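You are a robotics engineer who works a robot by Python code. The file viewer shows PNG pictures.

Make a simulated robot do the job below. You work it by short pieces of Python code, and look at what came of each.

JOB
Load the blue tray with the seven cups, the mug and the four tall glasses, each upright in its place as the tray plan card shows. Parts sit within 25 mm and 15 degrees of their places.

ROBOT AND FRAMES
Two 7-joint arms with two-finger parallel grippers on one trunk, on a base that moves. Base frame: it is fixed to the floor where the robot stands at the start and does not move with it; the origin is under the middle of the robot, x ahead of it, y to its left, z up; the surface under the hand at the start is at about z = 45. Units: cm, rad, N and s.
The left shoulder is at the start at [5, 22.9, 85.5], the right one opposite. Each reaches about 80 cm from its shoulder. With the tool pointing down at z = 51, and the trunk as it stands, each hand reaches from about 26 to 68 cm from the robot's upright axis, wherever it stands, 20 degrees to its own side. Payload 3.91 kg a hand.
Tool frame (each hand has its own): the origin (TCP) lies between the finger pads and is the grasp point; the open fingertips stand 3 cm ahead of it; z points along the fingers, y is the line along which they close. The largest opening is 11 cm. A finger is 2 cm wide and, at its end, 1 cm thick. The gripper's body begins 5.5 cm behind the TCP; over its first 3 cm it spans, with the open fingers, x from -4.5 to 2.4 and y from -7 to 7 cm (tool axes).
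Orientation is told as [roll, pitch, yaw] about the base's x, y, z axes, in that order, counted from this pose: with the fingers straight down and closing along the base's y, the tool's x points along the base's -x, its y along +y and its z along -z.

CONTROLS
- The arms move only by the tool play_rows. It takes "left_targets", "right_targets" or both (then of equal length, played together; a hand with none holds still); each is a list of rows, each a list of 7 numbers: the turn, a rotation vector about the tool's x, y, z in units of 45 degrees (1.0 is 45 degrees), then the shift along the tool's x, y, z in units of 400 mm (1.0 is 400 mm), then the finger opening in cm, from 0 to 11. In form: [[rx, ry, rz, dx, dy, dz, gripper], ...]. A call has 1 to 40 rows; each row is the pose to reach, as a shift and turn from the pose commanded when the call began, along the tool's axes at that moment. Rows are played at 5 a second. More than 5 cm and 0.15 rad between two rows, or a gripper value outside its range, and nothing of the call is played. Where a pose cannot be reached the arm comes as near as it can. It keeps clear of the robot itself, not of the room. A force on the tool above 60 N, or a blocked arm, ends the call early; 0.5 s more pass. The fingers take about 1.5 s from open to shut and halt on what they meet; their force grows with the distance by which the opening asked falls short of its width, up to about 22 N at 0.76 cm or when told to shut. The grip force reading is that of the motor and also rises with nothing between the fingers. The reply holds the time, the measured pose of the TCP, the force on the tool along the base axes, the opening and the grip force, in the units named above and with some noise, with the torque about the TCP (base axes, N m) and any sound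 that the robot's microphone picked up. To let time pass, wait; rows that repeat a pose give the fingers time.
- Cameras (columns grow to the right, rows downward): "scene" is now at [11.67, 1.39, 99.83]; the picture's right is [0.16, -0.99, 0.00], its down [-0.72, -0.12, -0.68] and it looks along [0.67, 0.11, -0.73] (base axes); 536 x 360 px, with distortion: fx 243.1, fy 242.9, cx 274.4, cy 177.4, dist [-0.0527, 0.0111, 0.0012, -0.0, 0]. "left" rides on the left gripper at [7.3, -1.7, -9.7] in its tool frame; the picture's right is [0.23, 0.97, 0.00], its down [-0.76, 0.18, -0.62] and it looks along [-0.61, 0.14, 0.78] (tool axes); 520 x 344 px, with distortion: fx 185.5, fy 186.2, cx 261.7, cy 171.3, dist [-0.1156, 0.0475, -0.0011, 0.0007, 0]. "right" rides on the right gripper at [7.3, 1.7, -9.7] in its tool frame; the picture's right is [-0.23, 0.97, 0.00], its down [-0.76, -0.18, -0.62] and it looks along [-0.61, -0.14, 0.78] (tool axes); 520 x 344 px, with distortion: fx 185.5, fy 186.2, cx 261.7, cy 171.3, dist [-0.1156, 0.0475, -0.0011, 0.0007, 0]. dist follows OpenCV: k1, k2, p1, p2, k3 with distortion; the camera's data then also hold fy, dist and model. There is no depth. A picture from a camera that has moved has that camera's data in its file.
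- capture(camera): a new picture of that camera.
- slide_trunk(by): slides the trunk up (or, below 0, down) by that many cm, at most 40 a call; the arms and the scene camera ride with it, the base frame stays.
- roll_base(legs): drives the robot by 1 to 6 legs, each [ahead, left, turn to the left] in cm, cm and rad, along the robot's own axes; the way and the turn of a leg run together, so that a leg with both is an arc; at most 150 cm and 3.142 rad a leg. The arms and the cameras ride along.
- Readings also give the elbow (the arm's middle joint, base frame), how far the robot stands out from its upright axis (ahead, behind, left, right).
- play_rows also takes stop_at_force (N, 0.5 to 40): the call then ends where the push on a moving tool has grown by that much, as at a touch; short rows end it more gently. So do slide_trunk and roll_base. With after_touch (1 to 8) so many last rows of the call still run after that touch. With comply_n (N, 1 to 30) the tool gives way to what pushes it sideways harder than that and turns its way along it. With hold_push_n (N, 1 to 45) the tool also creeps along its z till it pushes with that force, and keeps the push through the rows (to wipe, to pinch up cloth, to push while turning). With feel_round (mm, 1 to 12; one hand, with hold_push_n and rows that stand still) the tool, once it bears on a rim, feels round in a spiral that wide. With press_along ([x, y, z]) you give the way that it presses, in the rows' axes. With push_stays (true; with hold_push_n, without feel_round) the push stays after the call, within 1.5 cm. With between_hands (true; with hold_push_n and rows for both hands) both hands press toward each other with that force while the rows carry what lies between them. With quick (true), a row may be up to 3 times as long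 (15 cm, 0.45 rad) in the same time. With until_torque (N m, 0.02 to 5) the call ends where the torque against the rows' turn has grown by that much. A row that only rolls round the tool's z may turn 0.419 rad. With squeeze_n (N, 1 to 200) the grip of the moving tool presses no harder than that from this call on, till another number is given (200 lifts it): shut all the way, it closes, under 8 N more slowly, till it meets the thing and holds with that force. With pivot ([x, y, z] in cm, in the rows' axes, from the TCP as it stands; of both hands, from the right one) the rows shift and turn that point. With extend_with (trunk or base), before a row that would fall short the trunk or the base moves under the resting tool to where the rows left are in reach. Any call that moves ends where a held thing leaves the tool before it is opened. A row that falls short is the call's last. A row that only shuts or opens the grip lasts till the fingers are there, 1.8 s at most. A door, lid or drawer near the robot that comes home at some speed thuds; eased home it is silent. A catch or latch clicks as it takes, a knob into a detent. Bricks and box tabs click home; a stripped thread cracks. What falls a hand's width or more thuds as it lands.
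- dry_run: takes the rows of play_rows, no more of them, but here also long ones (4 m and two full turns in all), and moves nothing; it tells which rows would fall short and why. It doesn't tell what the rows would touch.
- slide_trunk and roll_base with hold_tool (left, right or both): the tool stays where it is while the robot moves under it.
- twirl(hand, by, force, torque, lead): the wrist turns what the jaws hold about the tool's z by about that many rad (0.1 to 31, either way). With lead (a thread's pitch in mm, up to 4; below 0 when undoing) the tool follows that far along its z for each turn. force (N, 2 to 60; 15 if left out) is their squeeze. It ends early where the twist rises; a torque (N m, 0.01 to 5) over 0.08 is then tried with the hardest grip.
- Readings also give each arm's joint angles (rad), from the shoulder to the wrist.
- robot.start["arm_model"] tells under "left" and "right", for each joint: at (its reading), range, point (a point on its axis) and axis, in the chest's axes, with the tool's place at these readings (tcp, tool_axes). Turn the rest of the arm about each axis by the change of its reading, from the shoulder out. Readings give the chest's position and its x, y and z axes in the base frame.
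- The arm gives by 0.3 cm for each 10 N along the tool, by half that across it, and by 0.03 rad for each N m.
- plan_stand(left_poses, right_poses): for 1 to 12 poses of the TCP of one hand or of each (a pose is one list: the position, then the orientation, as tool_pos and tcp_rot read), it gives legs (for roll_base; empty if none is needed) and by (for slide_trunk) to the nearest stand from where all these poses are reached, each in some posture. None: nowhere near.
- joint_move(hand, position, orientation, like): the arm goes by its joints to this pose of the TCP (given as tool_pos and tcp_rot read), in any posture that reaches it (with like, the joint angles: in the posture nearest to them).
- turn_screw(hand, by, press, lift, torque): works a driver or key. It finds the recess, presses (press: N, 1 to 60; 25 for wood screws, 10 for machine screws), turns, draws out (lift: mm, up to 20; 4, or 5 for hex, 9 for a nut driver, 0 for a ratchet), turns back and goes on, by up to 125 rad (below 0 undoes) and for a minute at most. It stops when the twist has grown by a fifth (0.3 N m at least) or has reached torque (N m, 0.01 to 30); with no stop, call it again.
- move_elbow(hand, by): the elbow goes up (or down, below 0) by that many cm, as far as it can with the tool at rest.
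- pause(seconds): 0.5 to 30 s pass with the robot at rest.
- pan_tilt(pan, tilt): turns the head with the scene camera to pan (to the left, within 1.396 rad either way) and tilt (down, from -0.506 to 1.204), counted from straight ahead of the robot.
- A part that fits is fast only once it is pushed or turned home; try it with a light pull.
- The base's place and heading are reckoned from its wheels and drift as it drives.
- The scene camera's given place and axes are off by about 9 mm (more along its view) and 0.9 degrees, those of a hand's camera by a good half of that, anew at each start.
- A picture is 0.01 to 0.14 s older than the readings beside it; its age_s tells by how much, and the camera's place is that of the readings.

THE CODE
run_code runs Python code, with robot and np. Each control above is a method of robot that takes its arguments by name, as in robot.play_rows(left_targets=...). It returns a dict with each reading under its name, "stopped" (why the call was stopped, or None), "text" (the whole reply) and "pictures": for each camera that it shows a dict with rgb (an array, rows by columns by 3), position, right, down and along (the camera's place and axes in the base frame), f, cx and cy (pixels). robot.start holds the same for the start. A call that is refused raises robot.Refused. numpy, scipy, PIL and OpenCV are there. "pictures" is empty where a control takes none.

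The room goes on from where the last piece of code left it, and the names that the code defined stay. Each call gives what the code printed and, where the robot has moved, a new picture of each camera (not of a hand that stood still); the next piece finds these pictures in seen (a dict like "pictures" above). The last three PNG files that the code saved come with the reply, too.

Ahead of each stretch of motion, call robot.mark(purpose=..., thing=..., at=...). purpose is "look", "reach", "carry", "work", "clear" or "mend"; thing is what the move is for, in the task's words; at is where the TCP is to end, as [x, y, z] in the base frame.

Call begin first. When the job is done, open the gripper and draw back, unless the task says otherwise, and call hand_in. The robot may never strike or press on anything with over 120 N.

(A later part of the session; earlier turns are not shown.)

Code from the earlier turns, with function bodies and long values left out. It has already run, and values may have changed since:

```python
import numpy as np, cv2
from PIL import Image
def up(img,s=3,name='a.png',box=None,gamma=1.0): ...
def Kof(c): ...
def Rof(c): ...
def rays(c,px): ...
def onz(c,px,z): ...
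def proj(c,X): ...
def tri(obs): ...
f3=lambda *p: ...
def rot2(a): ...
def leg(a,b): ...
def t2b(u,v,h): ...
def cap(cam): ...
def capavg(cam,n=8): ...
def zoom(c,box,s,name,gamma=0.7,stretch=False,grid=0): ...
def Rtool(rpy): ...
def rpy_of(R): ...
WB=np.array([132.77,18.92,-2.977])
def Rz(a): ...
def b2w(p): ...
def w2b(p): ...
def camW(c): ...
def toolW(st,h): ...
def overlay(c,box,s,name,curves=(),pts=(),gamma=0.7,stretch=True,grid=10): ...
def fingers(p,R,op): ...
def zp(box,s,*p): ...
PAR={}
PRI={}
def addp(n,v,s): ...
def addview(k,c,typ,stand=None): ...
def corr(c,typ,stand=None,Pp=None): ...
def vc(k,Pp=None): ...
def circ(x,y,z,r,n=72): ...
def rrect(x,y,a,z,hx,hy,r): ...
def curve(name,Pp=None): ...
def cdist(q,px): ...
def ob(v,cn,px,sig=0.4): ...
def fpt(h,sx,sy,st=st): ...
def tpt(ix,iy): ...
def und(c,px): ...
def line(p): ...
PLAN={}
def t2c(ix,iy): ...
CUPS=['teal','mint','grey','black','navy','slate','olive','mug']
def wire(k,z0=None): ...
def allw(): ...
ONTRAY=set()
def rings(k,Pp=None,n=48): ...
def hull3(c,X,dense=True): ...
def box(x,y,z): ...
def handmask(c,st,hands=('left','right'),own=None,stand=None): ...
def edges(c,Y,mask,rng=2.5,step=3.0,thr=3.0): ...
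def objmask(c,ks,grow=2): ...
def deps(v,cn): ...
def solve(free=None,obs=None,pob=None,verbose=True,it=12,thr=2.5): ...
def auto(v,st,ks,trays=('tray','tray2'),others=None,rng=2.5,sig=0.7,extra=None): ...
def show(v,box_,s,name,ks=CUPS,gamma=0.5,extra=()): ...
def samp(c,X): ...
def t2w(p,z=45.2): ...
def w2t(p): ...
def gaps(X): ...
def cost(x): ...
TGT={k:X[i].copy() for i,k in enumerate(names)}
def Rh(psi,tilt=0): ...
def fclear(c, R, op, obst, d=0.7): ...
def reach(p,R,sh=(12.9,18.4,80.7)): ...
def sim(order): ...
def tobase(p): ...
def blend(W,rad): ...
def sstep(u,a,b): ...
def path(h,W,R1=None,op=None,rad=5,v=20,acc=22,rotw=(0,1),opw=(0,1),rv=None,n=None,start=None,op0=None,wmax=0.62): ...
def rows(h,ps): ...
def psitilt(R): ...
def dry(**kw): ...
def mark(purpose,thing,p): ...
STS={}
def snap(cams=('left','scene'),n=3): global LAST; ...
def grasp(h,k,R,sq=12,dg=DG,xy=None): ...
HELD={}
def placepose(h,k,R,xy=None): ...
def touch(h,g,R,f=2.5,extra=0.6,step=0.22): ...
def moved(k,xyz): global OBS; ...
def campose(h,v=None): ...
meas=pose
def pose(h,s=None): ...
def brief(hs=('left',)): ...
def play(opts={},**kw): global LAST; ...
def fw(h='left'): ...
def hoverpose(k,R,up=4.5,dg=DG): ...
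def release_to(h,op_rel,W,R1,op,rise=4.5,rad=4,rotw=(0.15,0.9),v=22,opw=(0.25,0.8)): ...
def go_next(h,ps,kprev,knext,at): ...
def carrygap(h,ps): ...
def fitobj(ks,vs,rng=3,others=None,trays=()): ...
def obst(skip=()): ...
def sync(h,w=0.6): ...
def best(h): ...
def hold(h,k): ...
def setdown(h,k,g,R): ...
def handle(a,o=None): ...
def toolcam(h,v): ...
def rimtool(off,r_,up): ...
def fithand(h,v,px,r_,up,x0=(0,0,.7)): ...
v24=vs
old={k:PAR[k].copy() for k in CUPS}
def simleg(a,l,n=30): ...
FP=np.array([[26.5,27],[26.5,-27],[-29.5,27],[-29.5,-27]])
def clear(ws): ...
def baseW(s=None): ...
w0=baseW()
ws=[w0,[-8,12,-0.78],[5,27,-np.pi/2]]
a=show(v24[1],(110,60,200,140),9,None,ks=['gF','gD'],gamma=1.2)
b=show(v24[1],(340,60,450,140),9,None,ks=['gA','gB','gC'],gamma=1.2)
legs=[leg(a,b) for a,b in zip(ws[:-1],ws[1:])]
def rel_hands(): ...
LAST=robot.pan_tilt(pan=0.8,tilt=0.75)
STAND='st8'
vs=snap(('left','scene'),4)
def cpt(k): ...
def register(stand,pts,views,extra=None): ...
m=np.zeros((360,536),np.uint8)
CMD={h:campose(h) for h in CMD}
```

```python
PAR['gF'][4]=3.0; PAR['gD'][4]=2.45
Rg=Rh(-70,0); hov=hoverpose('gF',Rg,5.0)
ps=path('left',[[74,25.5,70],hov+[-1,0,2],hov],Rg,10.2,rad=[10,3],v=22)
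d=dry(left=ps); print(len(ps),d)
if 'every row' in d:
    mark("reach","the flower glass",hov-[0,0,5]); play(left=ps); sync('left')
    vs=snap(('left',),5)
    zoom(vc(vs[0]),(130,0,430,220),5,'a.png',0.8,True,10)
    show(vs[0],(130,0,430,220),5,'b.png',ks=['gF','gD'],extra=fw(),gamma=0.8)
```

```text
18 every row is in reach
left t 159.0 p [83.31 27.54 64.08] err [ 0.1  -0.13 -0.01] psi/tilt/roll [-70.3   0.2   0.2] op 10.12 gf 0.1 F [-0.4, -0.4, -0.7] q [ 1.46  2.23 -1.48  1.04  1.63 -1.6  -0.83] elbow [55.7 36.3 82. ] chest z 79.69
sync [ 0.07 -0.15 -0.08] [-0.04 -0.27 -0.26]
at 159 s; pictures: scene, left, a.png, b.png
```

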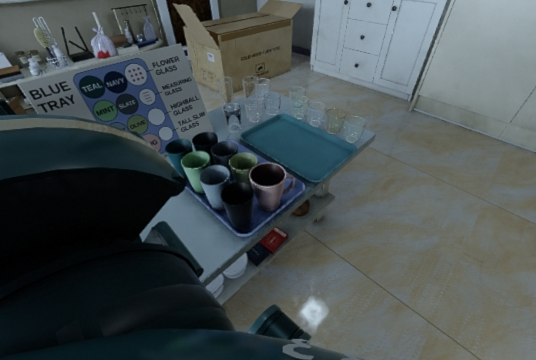

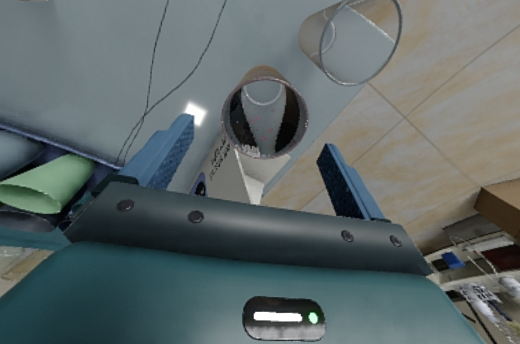

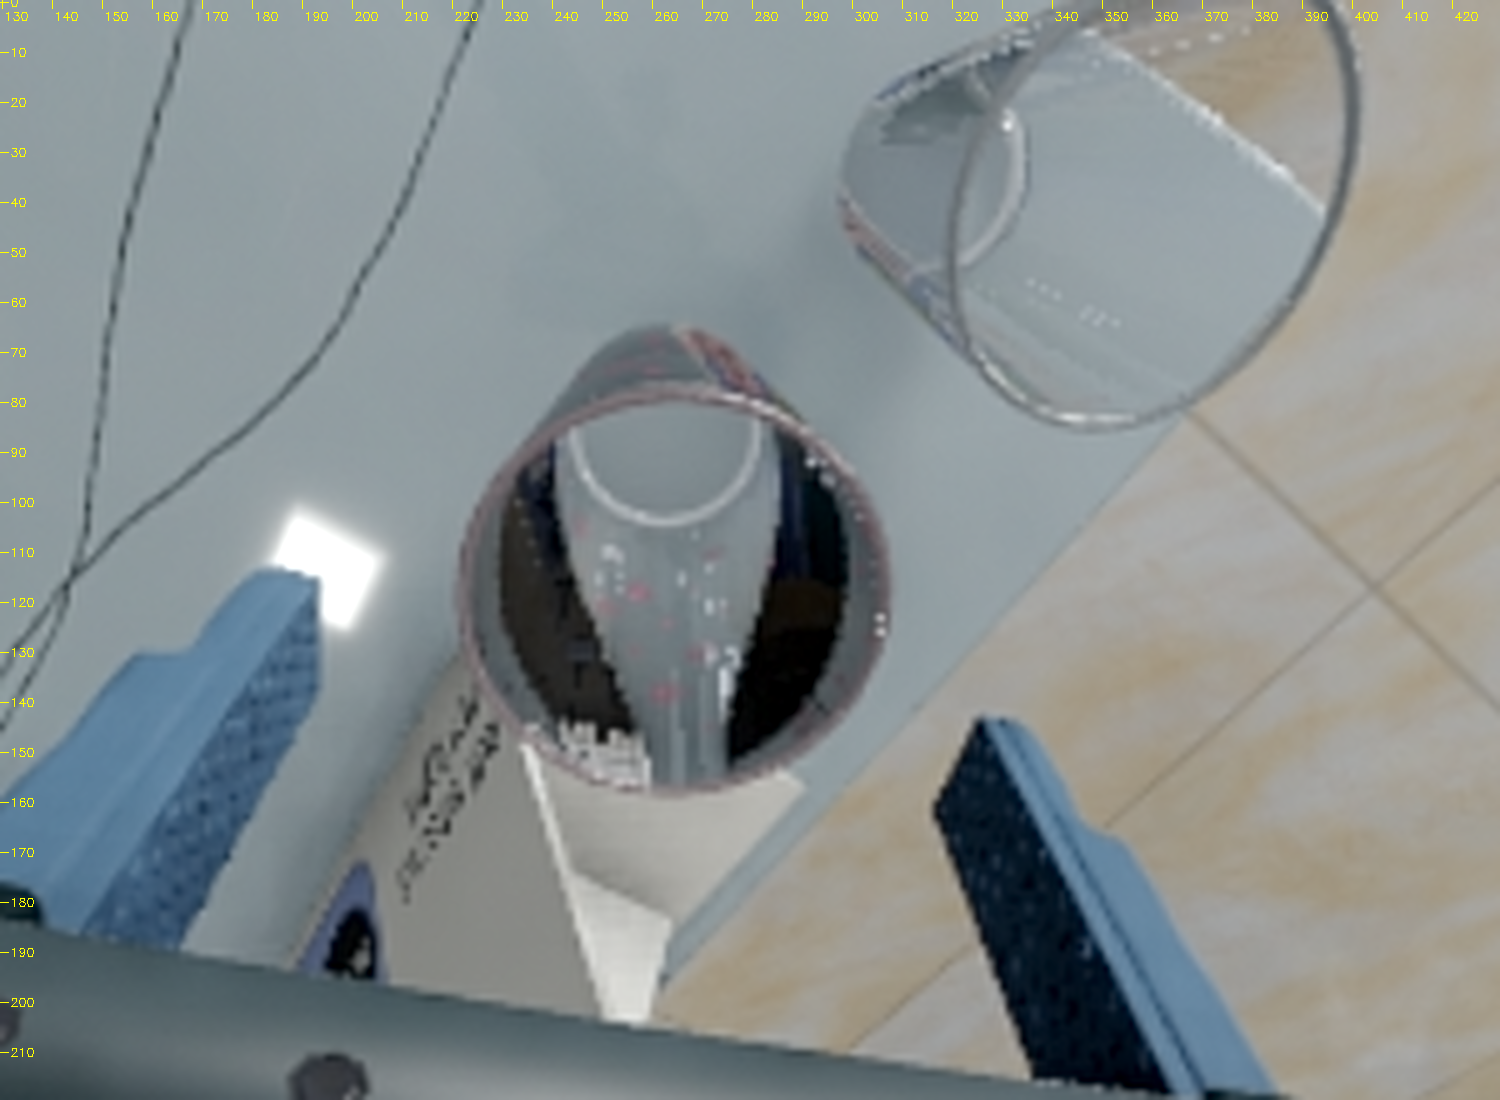

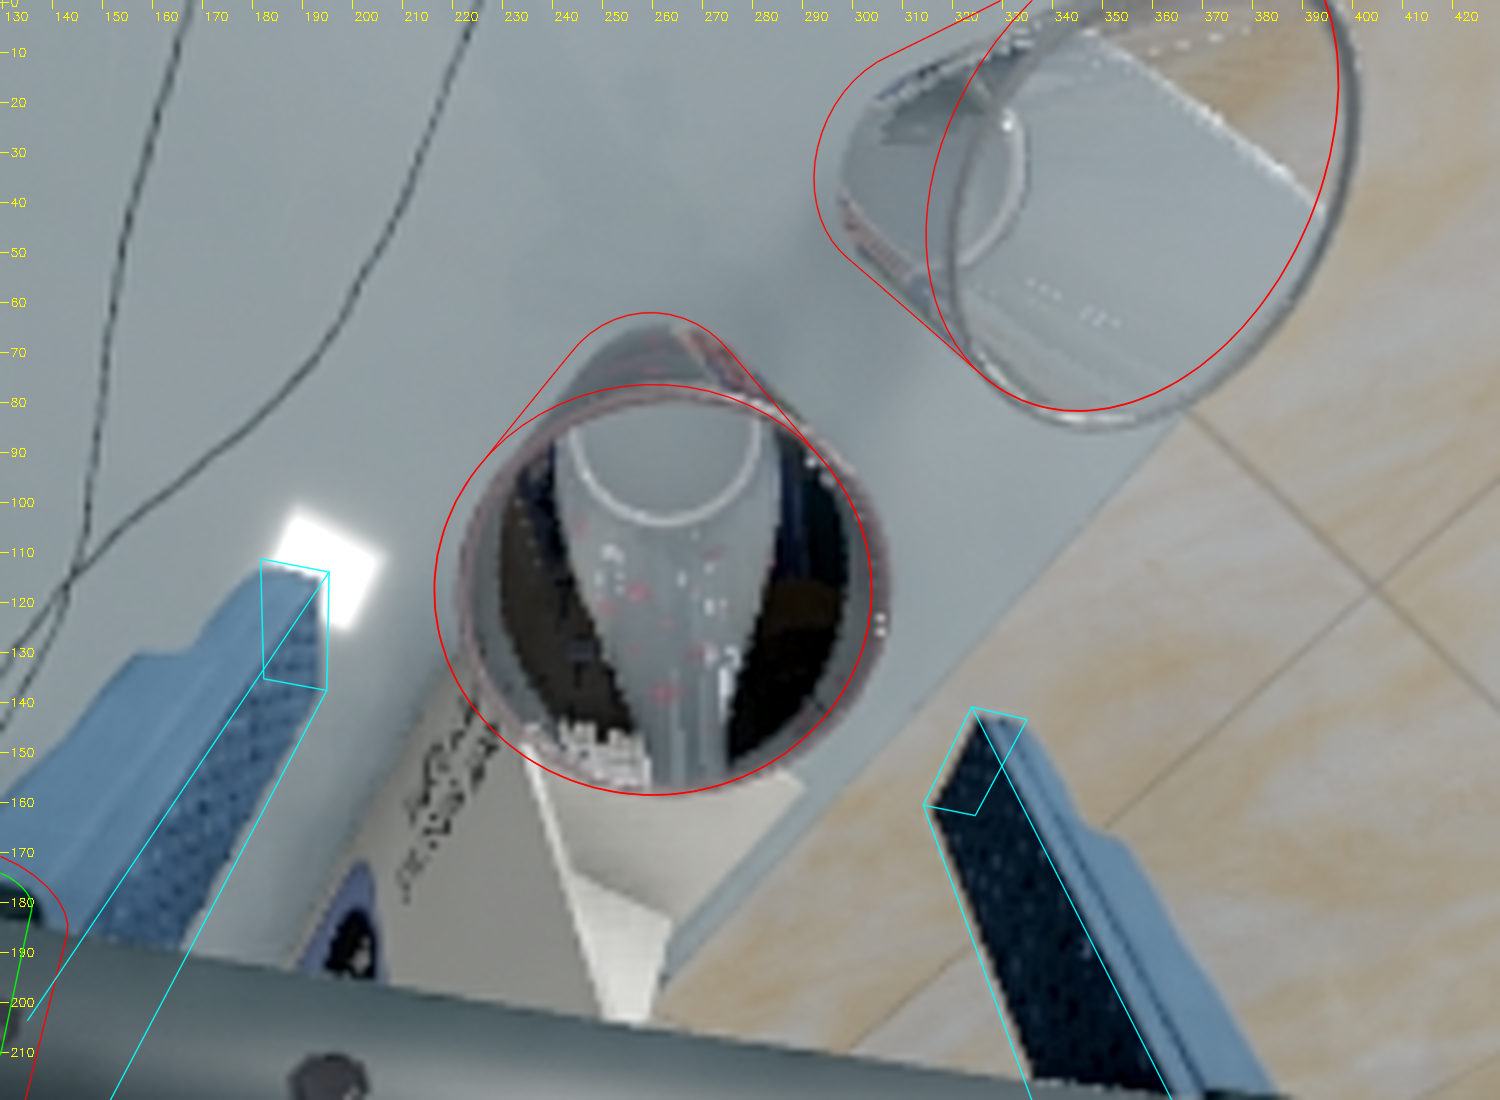

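```python
b=(130,0); v=vs[0]; vF=v
o1=[(v,'rim:gF',zp(b,5,457,590,510,457,590,402,680,384,790,413,870,502,893,610,850,715,760,778,670,799,560,770,485,690),0.6),(v,'base:gF',zp(b,5,660,324,612,343,722,343),0.7),
    (v,'rim:gD',zp(b,5,945,240,972,125,1045,25,1362,110,1337,235,1262,345,1100,432,990,387),0.7),(v,'base:gD',zp(b,5,838,190,860,122,848,238),0.7)]
for k in('gF','gD'): PRI[k]=(PAR[k].copy(),np.array([.6,.6,.2,.1,.3]))
solve(['gF','gD'],o1,[],it=15)
GL=['gF','gD','gA','gB']
```

```text
rms 0.5620396921558138
gF [83.577, 27.849, 58.37, 3.923, 2.74] +- [0.05, 0.07, 0.17, 0.05, 0.09]
gD [85.772, 36.706, 58.455, 2.885, 2.158] +- [0.08, 0.05, 0.18, 0.04, 0.09]
at 159 s; pictures: none, as the robot has not moved
```

```python
g=grasp('left','gF',Rg,sq=18); hold('left','gF'); sync('left',0.4)
vs=snap(('left',),4); c=toolcam('left',vs[0]); up_=pose('left')[1].T@[0,0,1.]
overlay(c,(170,0,450,220),5,'a.png',[rimtool(HELD['left']['off'],3.92,up_)],gamma=0.8);
```

```text
left t 161.8 p [83.85 27.77 59.23] err [ 0.28 -0.08  0.16] psi/tilt/roll [-69.9   0.2   0.2] op 7.8 gf 17.6 F [1.3, -0.3, 0.7] q [ 1.55  2.22 -1.63  1.01  1.62 -1.51 -0.84] elbow [55.8 36.  80.1] chest z 79.69
offset [ 0.08 -0.1   0.8 ]
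sync [ 0.18 -0.06  0.15] [-0.04 -0.29  0.09]
at 162 s; pictures: scene, left, a.png
```

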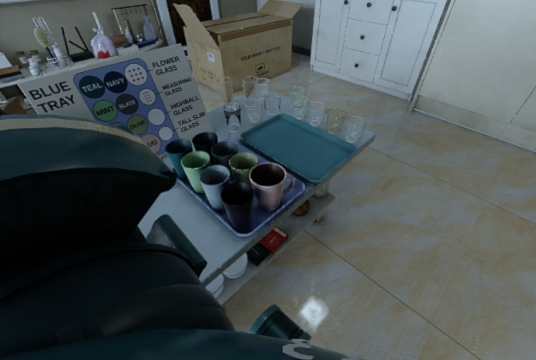

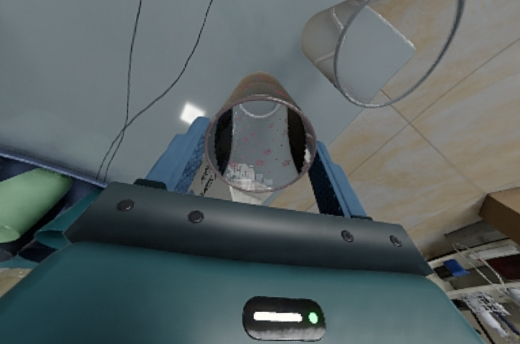

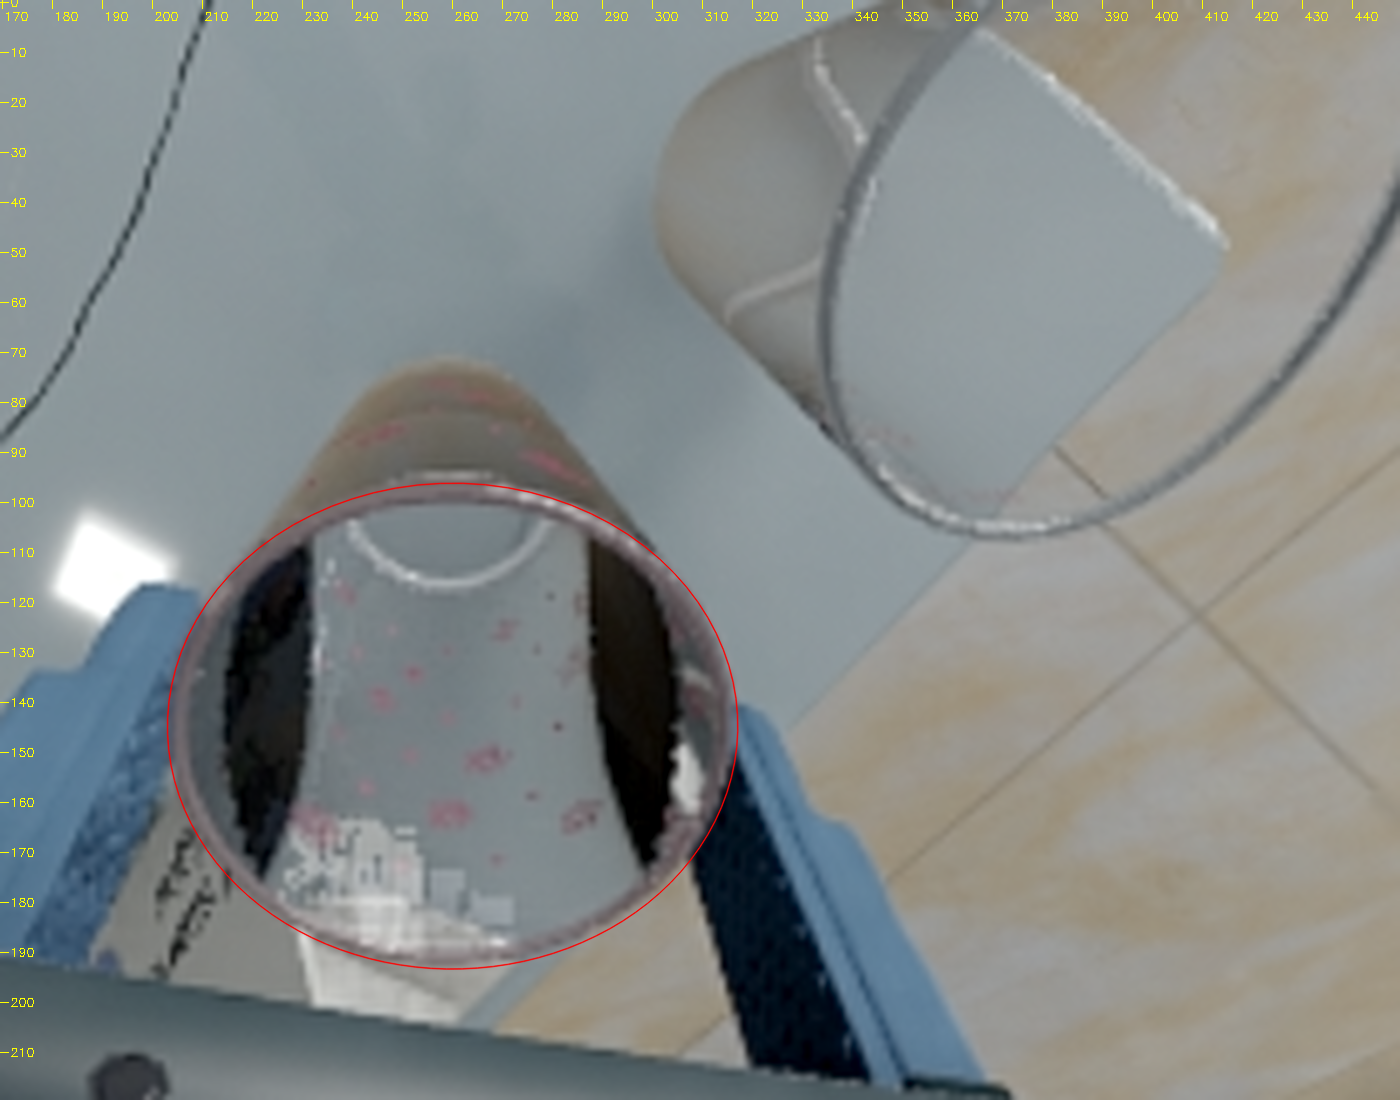

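```python
TGT['gF']=np.array([12.25,-7.1]); TGT['gD']=np.array([4.3,-7.45])
p,_=pose('left'); Rp=Rh(-70,0); g=placepose('left','gF',Rp)
ps=path('left',[p+[-0.5,0,5],[73,21,p[2]+13],g+[0.3,-0.5,12.7],g+[0,0,1.0]],Rp,rad=[(3.5,4),8,(6,6)],v=19,acc=18)
d=dry(left=ps); cg=carrygap('left',ps); print(len(ps),d,cg); print(np.array([x[0] for x in ps[:10]]))
if 'every row' in d and min(cg.values())>0.4:
    mark("carry","the flower glass",g); play(left=ps); sync('left',0.8)
    vs=snap(('left','scene'),4)
    p,R=best('left'); moved('gF',p+R@HELD['left']['off']); print(w2t(PAR['gF']),TGT['gF'])
    show(vs[0],(100,0,420,230),4,'a.png',ks=CUPS+['gF'],extra=fw(),gamma=0.6); show(vs[1],(150,70,330,220),6,'b.png',ks=CUPS+['gF'])
```

```text
26 every row is in reach {'navy': 0.78, 'gD': 2.26}
[[83.61 27.82 59.47]
 [83.51 27.82 60.48]
 [83.22 27.73 62.15]
 [82.27 27.19 64.25]
 [80.42 25.99 66.28]
 [77.93 24.31 68.25]
 [75.57 22.16 70.05]
 [73.78 19.37 71.3 ]
 [72.58 15.97 71.98]
 [71.97 12.34 72.14]]
left t 167.4 p [ 68.11 -18.33  60.44] err [ 0.13 -0.17 -0.03] psi/tilt/roll [-69.9   0.1  -0.2] op 7.8 gf 17.2 F [0.6, -1.3, -2.5] q [ 1.04  1.25 -0.78  1.02  1.28 -1.72  0.06] elbow [57.3  8.2 75.3] chest z 79.76
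sync [ 0.05 -0.13 -0.03] [-0.1   0.14  0.19]
[12.29 -7.22] [12.25 -7.1 ]
at 167 s; pictures: scene, left, a.png, b.png
```

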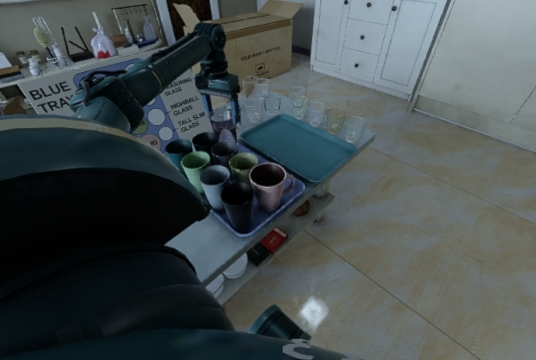

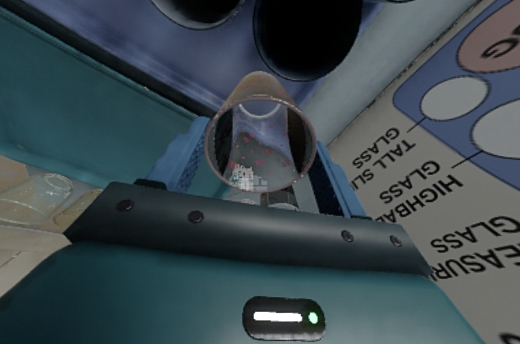

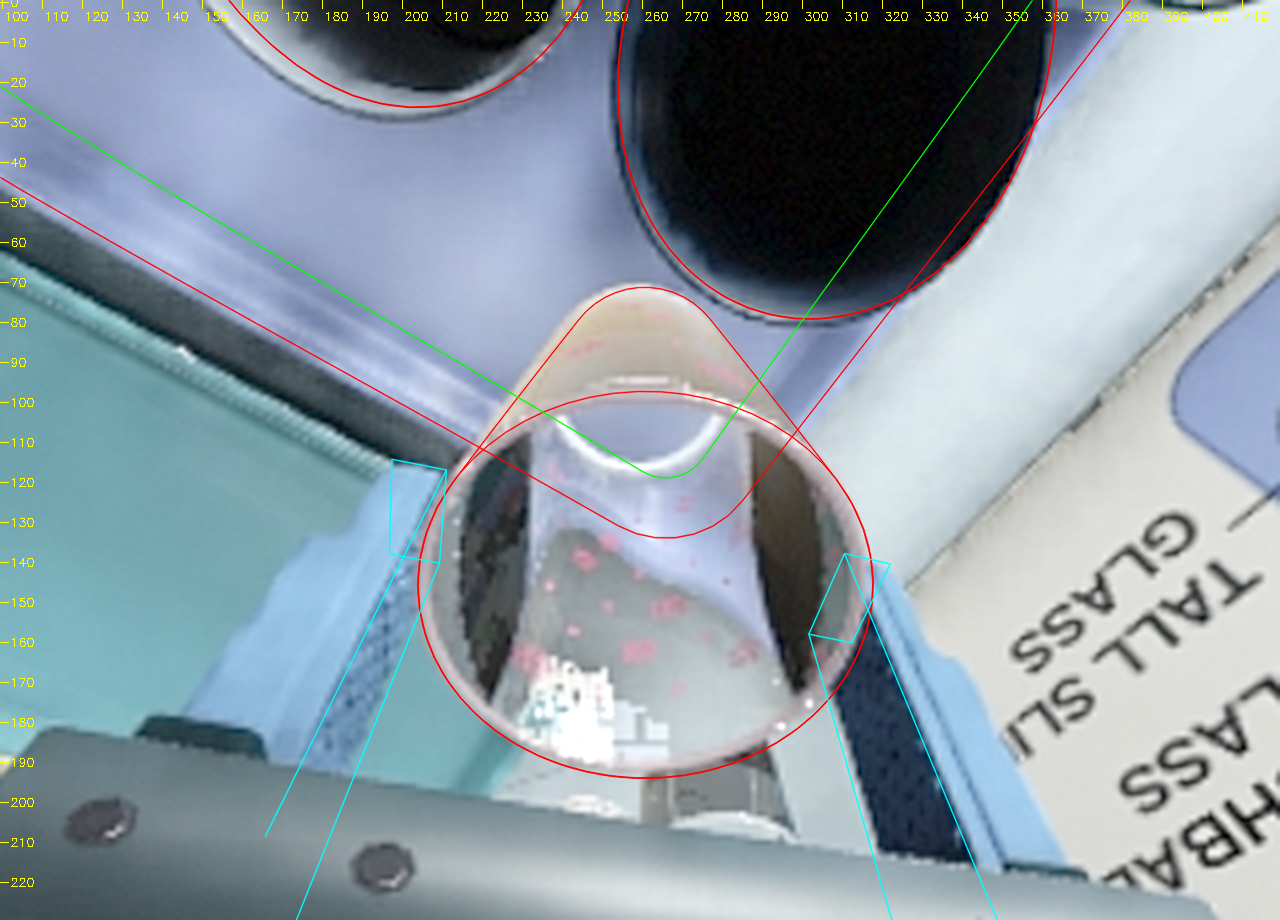

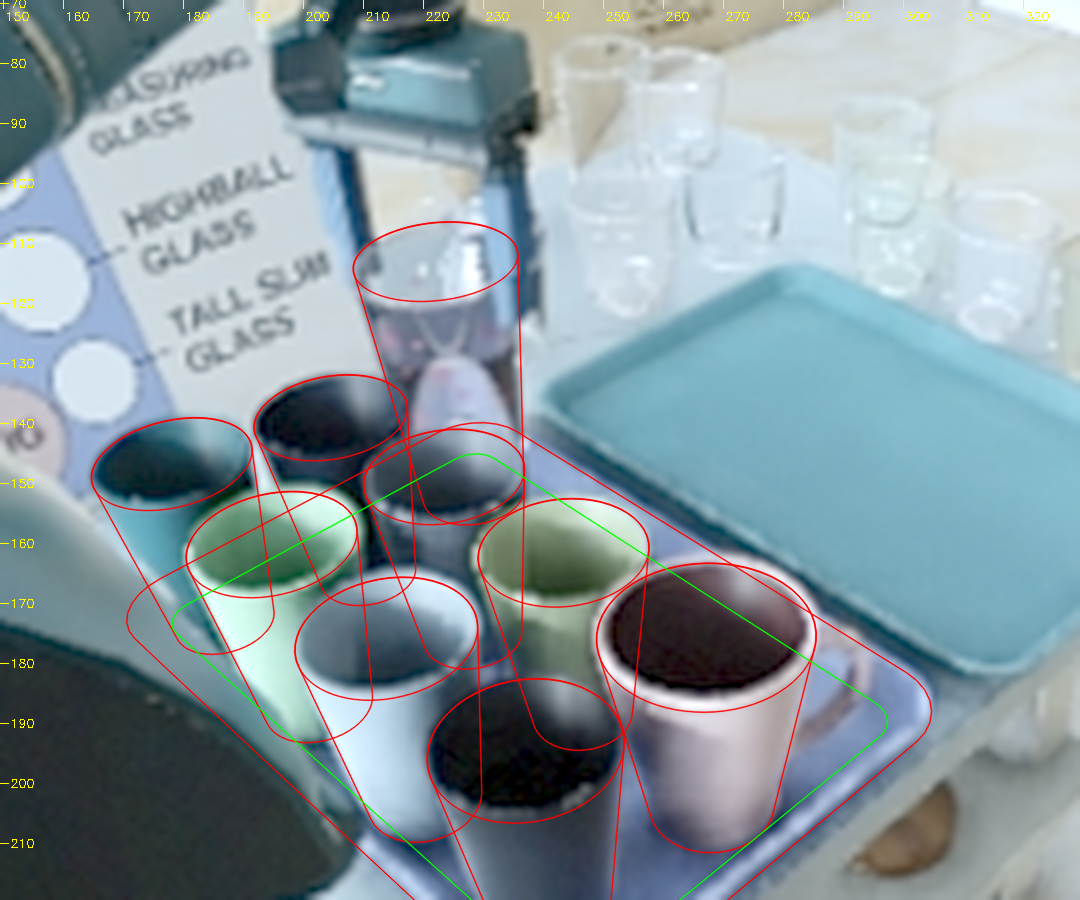

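```python
setdown('left','gF',g,Rp)
Rg=Rh(-30,0); hov=hoverpose('gD',Rg,5.0)
ps=release_to('left',9.2,[[74,25,66.5],hov+[-1.5,-1.5,2],hov],Rg,8.4,rad=8)
d=dry(left=ps); print(len(ps),d)
if 'every row' in d and abs(meas('left')[0][2]-g[2])<0.45:
    go_next('left',ps,"the flower glass","the measuring glass",hov-[0,0,5]); sync('left')
    vs=snap(('left','scene'),5)
    zoom(vc(vs[0]),(190,30,330,180),8,'a.png',1.0,True,10)
    show(vs[0],(130,0,430,220),4,'b.png',ks=['gD'],extra=fw(),gamma=0.8); show(vs[1],(150,70,330,220),6,'c.png',ks=CUPS+['gF'])
```

```text
left t 169.1 p [ 67.95 -18.16  59.51] err [-0.02 -0.   -0.05] psi/tilt/roll [-69.9   0.1  -0.2] op 7.8 gf 17.9 F [-0.2, 0.3, -1.6] q [ 1.01  1.25 -0.77  1.03  1.3  -1.7   0.06] elbow [57.2  8.6 74.9] chest z 79.76
STOPPED stopped in row 6 (left hand): the force on the tool changed by as much as was asked; the commanded pose now li
gF on tray [12.21 -7.08] aim [12.25 -7.1 ] rim z 58.74564912852502
23 every row is in reach
left t 169.7 p [ 67.98 -18.15  59.53] err [ 0.01  0.01 -0.03] psi/tilt/roll [-69.9   0.1  -0.2] op 9.22 gf 0.1 F [0.3, -0.3, 0.2] q [ 1.01  1.25 -0.77  1.03  1.3  -1.7   0.06] elbow [57.2  8.6 74.9] chest z 79.76
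left t 174.4 p [85.9  36.78 64.2 ] err [0.13 0.07 0.05] psi/tilt/roll [-30.2  -0.   -0.1] op 8.38 gf 0.1 F [-0.1, -0.4, -0.4] q [ 1.28  2.17 -1.67  0.6   1.94 -1.52 -0.52] elbow [56.5 34.  84.4] chest z 79.66
sync [0.08 0.08 0.03] [-0.05  0.05 -0.21]
at 174 s; pictures: scene, left, a.png, b.png, c.png
```

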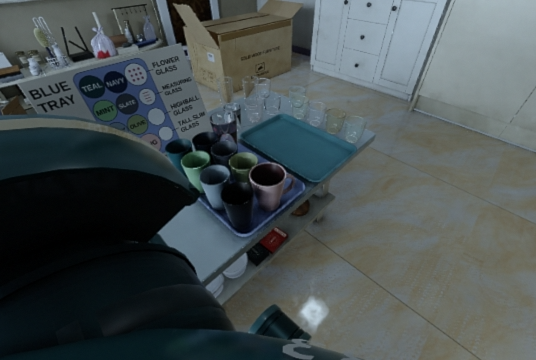

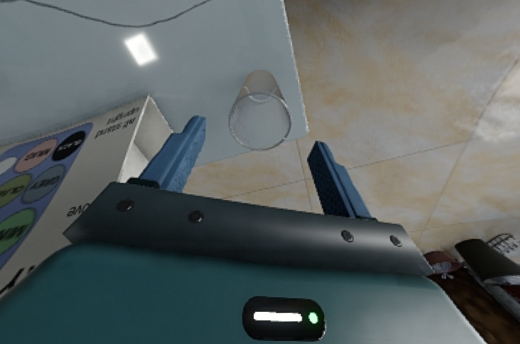

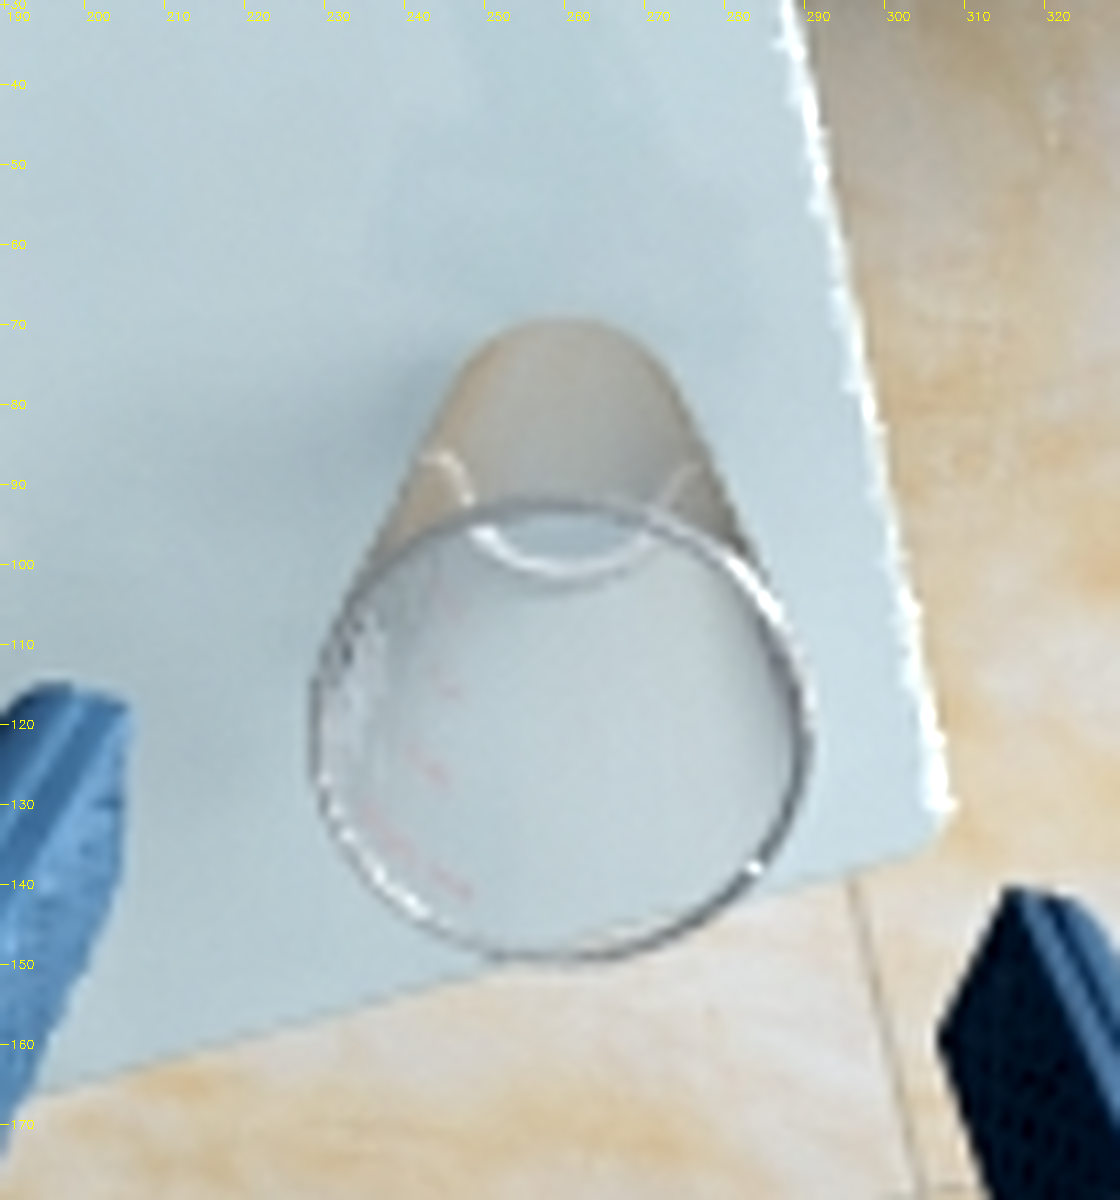

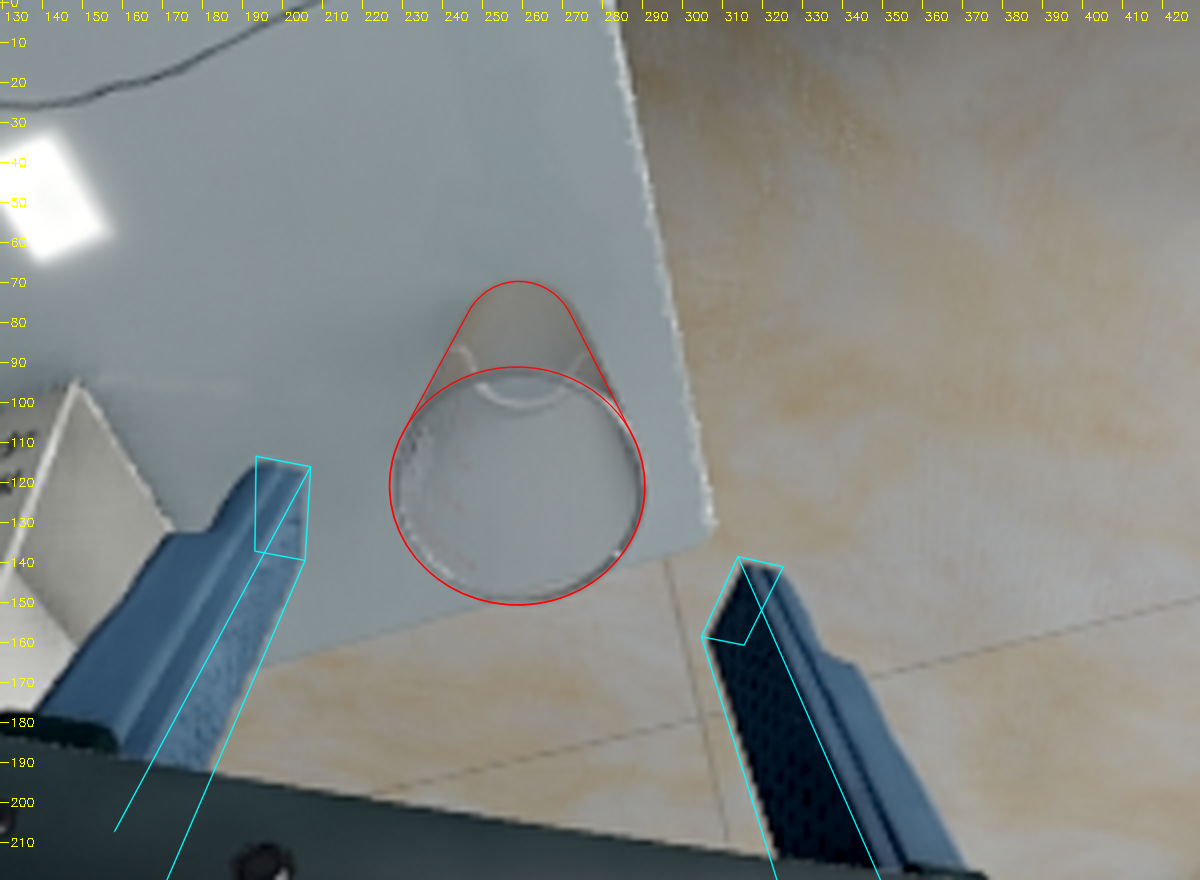

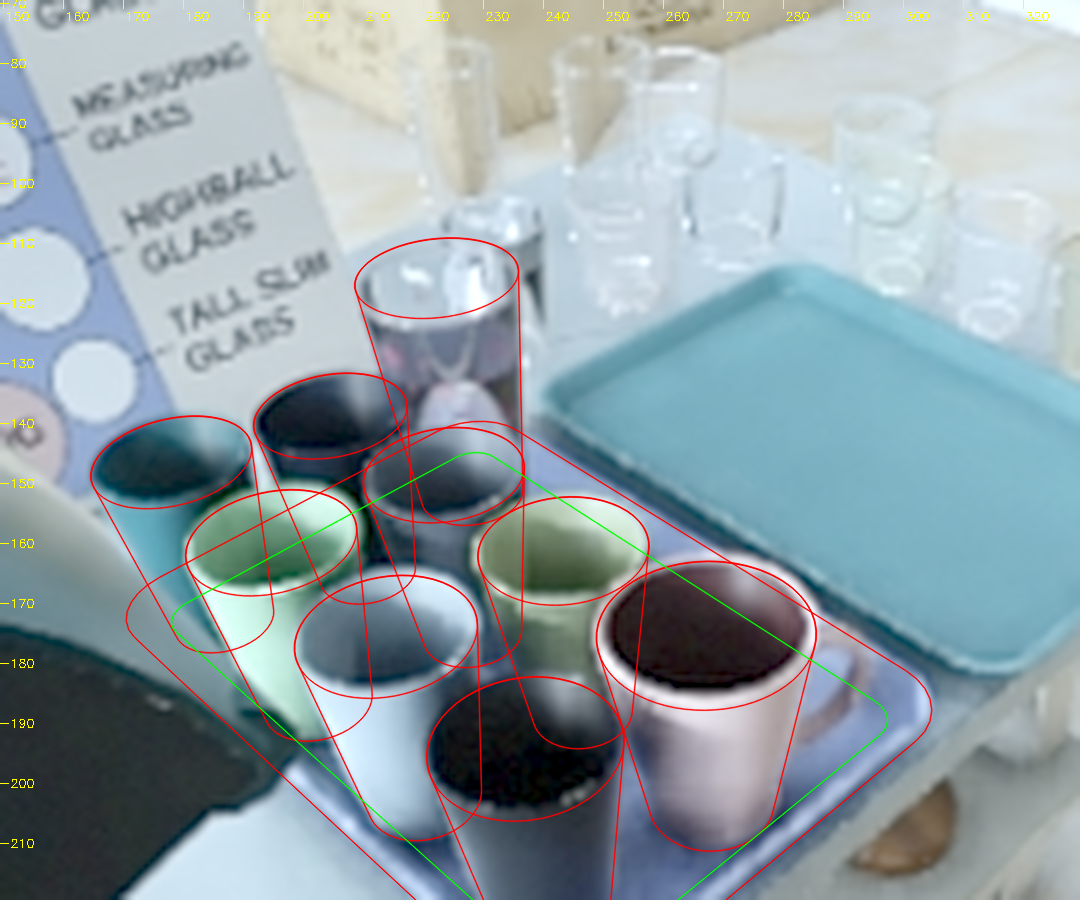

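```python
PAR['gD'][3]=2.85
g=grasp('left','gD',Rg,sq=18); hold('left','gD'); sync('left',0.4)
p,_=pose('left'); Rp=Rh(-20,0); g=placepose('left','gD',Rp)
print(fclear(t2w(TGT['gD'],58.8)[0],Rp,7.2,obst(['gD'])))
ps=path('left',[p+[-0.5,0,5],[68,18,p[2]+13],g+[-1.2,-0.3,12.7],g+[0,0,1.0]],Rp,rad=[(3.5,4),10,(6,6)],v=20,acc=18)
d=dry(left=ps); cg=carrygap('left',ps); print(len(ps),d,cg)
if 5.3<LAST['left_opening']<6.1 and 'every row' in d and min(cg.values())>0.4:
    mark("carry","the measuring glass",g); play(left=ps); sync('left',0.8)
    vs=snap(('left','scene'),4)
    p,R=best('left'); moved('gD',p+R@HELD['left']['off']); print(w2t(PAR['gD']),TGT['gD'])
    show(vs[0],(100,0,420,230),4,'a.png',ks=CUPS+['gF','gD'],extra=fw(),gamma=0.6); show(vs[1],(150,70,330,220),6,'b.png',ks=CUPS+['gF','gD'])
```

```text
left t 177.1 p [85.96 36.59 59.01] err [ 0.18 -0.12 -0.14] psi/tilt/roll [-30.2   0.1   0. ] op 5.69 gf 17.5 F [0.0, -0.8, -0.2] q [ 1.43  2.16 -1.8   0.63  1.9  -1.44 -0.5 ] elbow [56.5 34.5 81.3] chest z 79.66
offset [0.12 0.05 0.64]
sync [ 0.12 -0.15 -0.08] [-0.05 -0.07 -0.19]
(2.36, 'gF')
28 every row is in reach {'slate': 0.5, 'gF': 1.2}
left t 183.0 p [ 60.21 -18.48  60.52] err [0.1  0.09 0.12] psi/tilt/roll [-20.    0.2  -0.1] op 5.69 gf 16.7 F [-0.4, 0.0, -0.9] q [-0.7   2.    0.29  1.35  2.   -1.23  1.16] elbow [56.4  8.9 88.9] chest z 79.71
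sync [0.02 0.08 0.1 ] [-0.08 -0.14  0.05]
[ 4.32 -7.37] [ 4.3  -7.45]
at 183 s; pictures: scene, left, a.png, b.png
```

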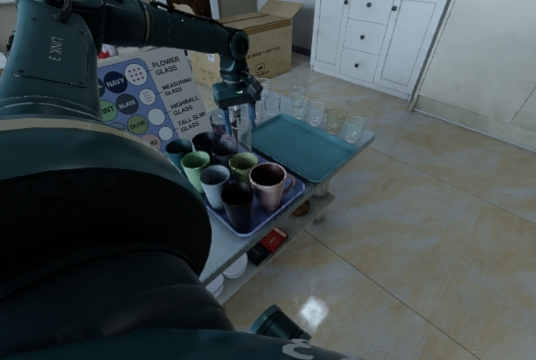

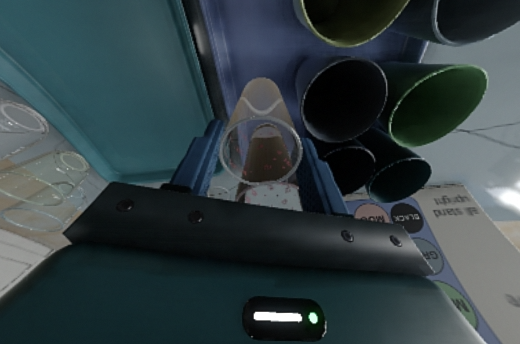

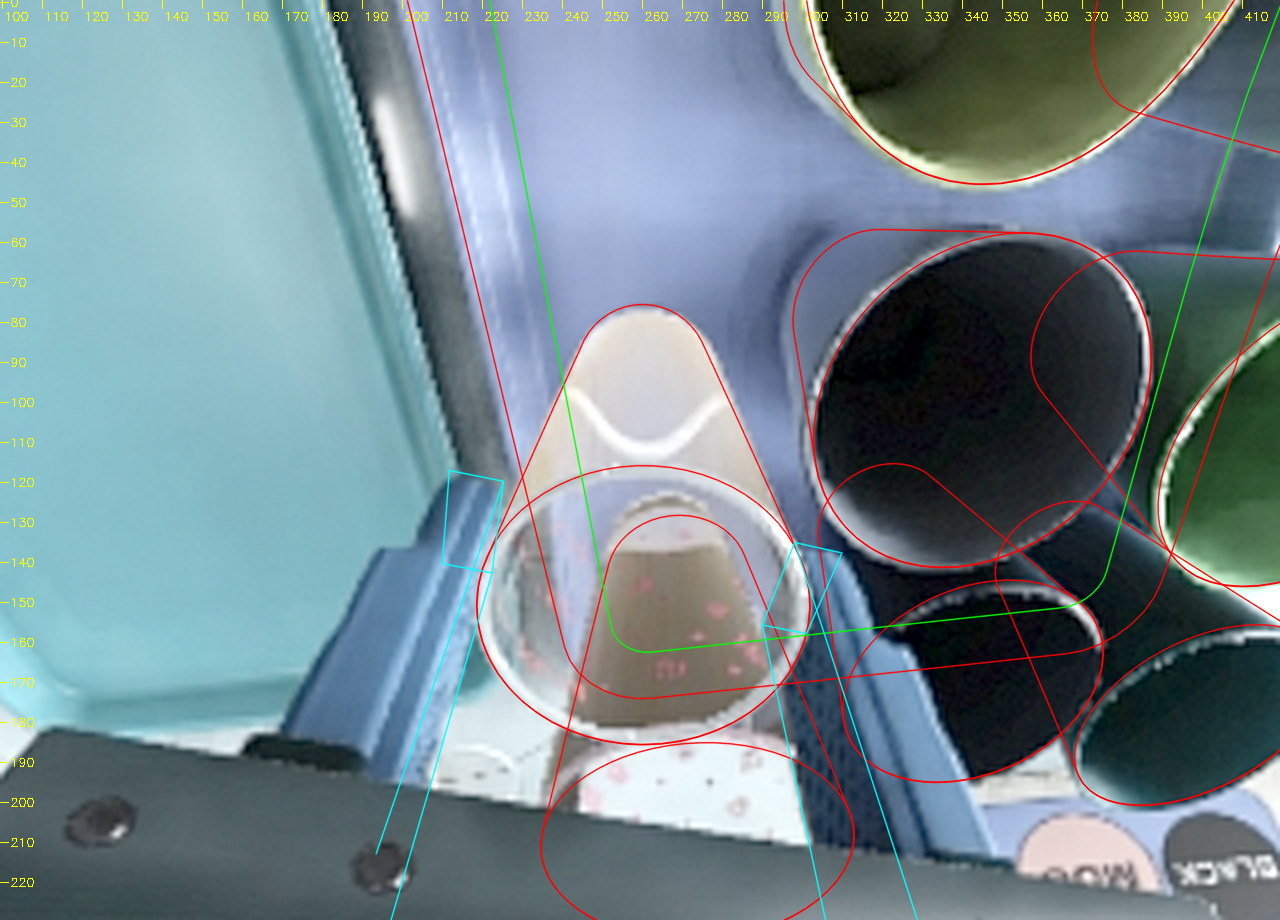

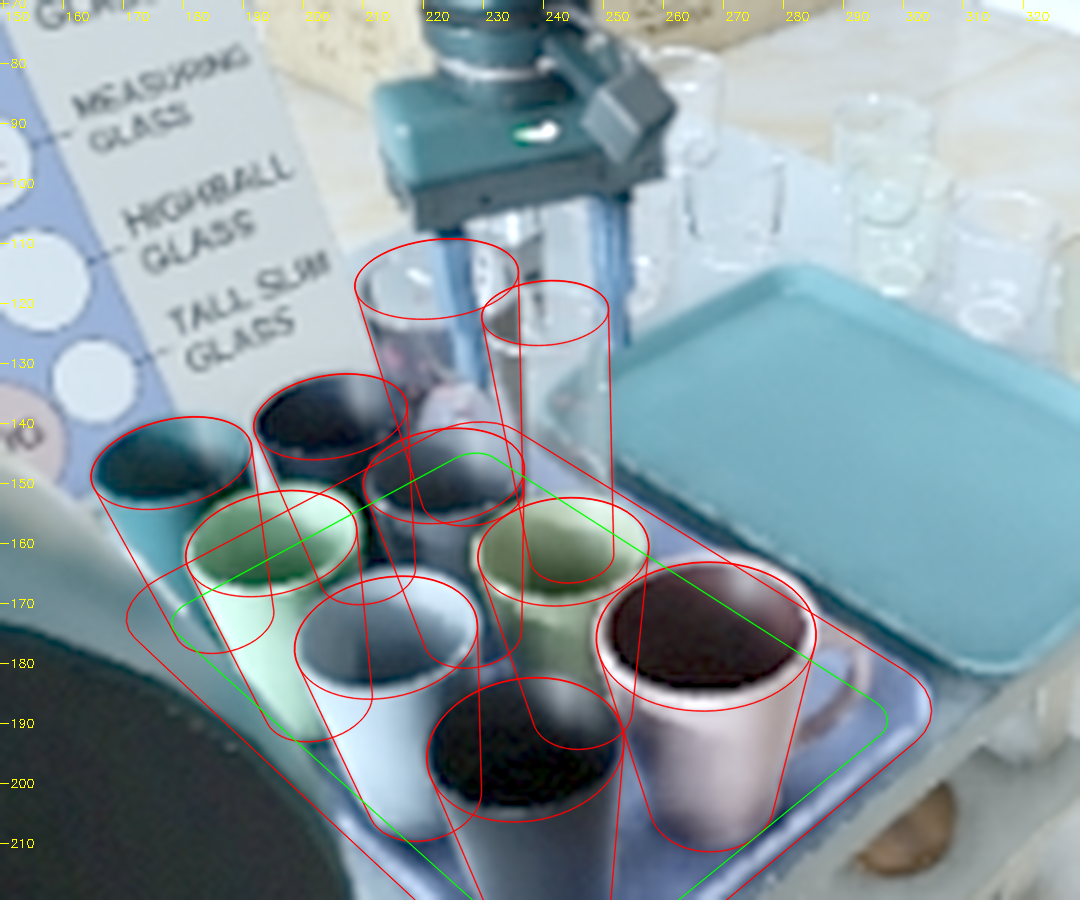

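```python
setdown('left','gD',g,Rp)
p,R=pose('left')
ps=[(p,R,7.2)]+path('left',[p+[0,0,8],[41,-10,73]],Rh(-50,0),9.0,rad=[(3.5,8)],rotw=(0.2,1),opw=(0.3,0.9),op0=7.2,v=20)
d=dry(left=ps); print(len(ps),d)
if 'every row' in d and abs(meas('left')[0][2]-g[2])<0.45:
    mark("clear","the measuring glass",[41,-10,73]); play(left=ps); sync('left')
    vs=snap(('left','scene'),5); v31=vs
    show(vs[0],(160,0,460,220),4.5,'a.png',ks=CUPS+['gF','gD'],gamma=0.6); show(vs[1],(150,70,330,220),6,'b.png',ks=CUPS+['gF','gD'])
w0=baseW(); ws=[w0,[-9,-8,0],[6.3,-46,np.pi/2]]; clear(ws)
ws=[w0,[-6,12,-0.78],[-6,-30,0.78],[6.3,-46,np.pi/2]]; clear(ws)
```

```text
left t 184.7 p [ 60.14 -18.74  59.47] err [ 0.03 -0.17 -0.13] psi/tilt/roll [-19.9  -0.2   0.2] op 5.69 gf 17.0 F [0.2, 0.2, -1.6] q [-0.74  2.01  0.3   1.34  2.02 -1.21  1.15] elbow [56.   8.1 88.4] chest z 79.71
STOPPED stopped in row 6 (left hand): the force on the tool changed by as much as was asked; the commanded pose now li
gD on tray [ 4.29 -7.52] aim [ 4.3  -7.45] rim z 58.914140598339124
15 every row is in reach
left t 188.4 p [ 41.13 -10.03  72.76] err [ 0.13 -0.03 -0.24] psi/tilt/roll [-50.   -0.2   0.2] op 9.0 gf 0.0 F [-0.8, 0.0, 1.4] q [-0.17  2.02  0.34  2.05  2.03 -1.5   1.29] elbow [56.5 14.7 93.6] chest z 79.71
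sync [ 0.09  0.04 -0.19] [ 0.24 -0.03  0.  ]
[ 15.76 -38.66   1.6 ] [ 9.3 10.5 10.7 11.2 12.  13.2 14.7 16.5 18.5 20.7 23.  25.5]
[-17.83 -41.86   1.57] [25.5 23.3 21.1 19.  17.  15.2 13.6 12.3 11.2 10.4  9.9  9.7]
[  9.08 -16.91   0.82] [ 9.3 10.3 10.   9.7  9.6  9.5  9.6  9.7 10.  10.3 10.7 11.2]
[ -0.   -46.58   1.56] [11.2 14.4 17.9 21.5 25.4 29.2 29.2 25.4 21.5 17.9 14.4 11.2]
[-10.29 -17.98   0.79] [11.2 10.7 10.3  9.9  9.6  9.4  9.3  9.2  9.2  9.3  9.5  9.7]
at 188 s; pictures: scene, left, a.png, b.png
```

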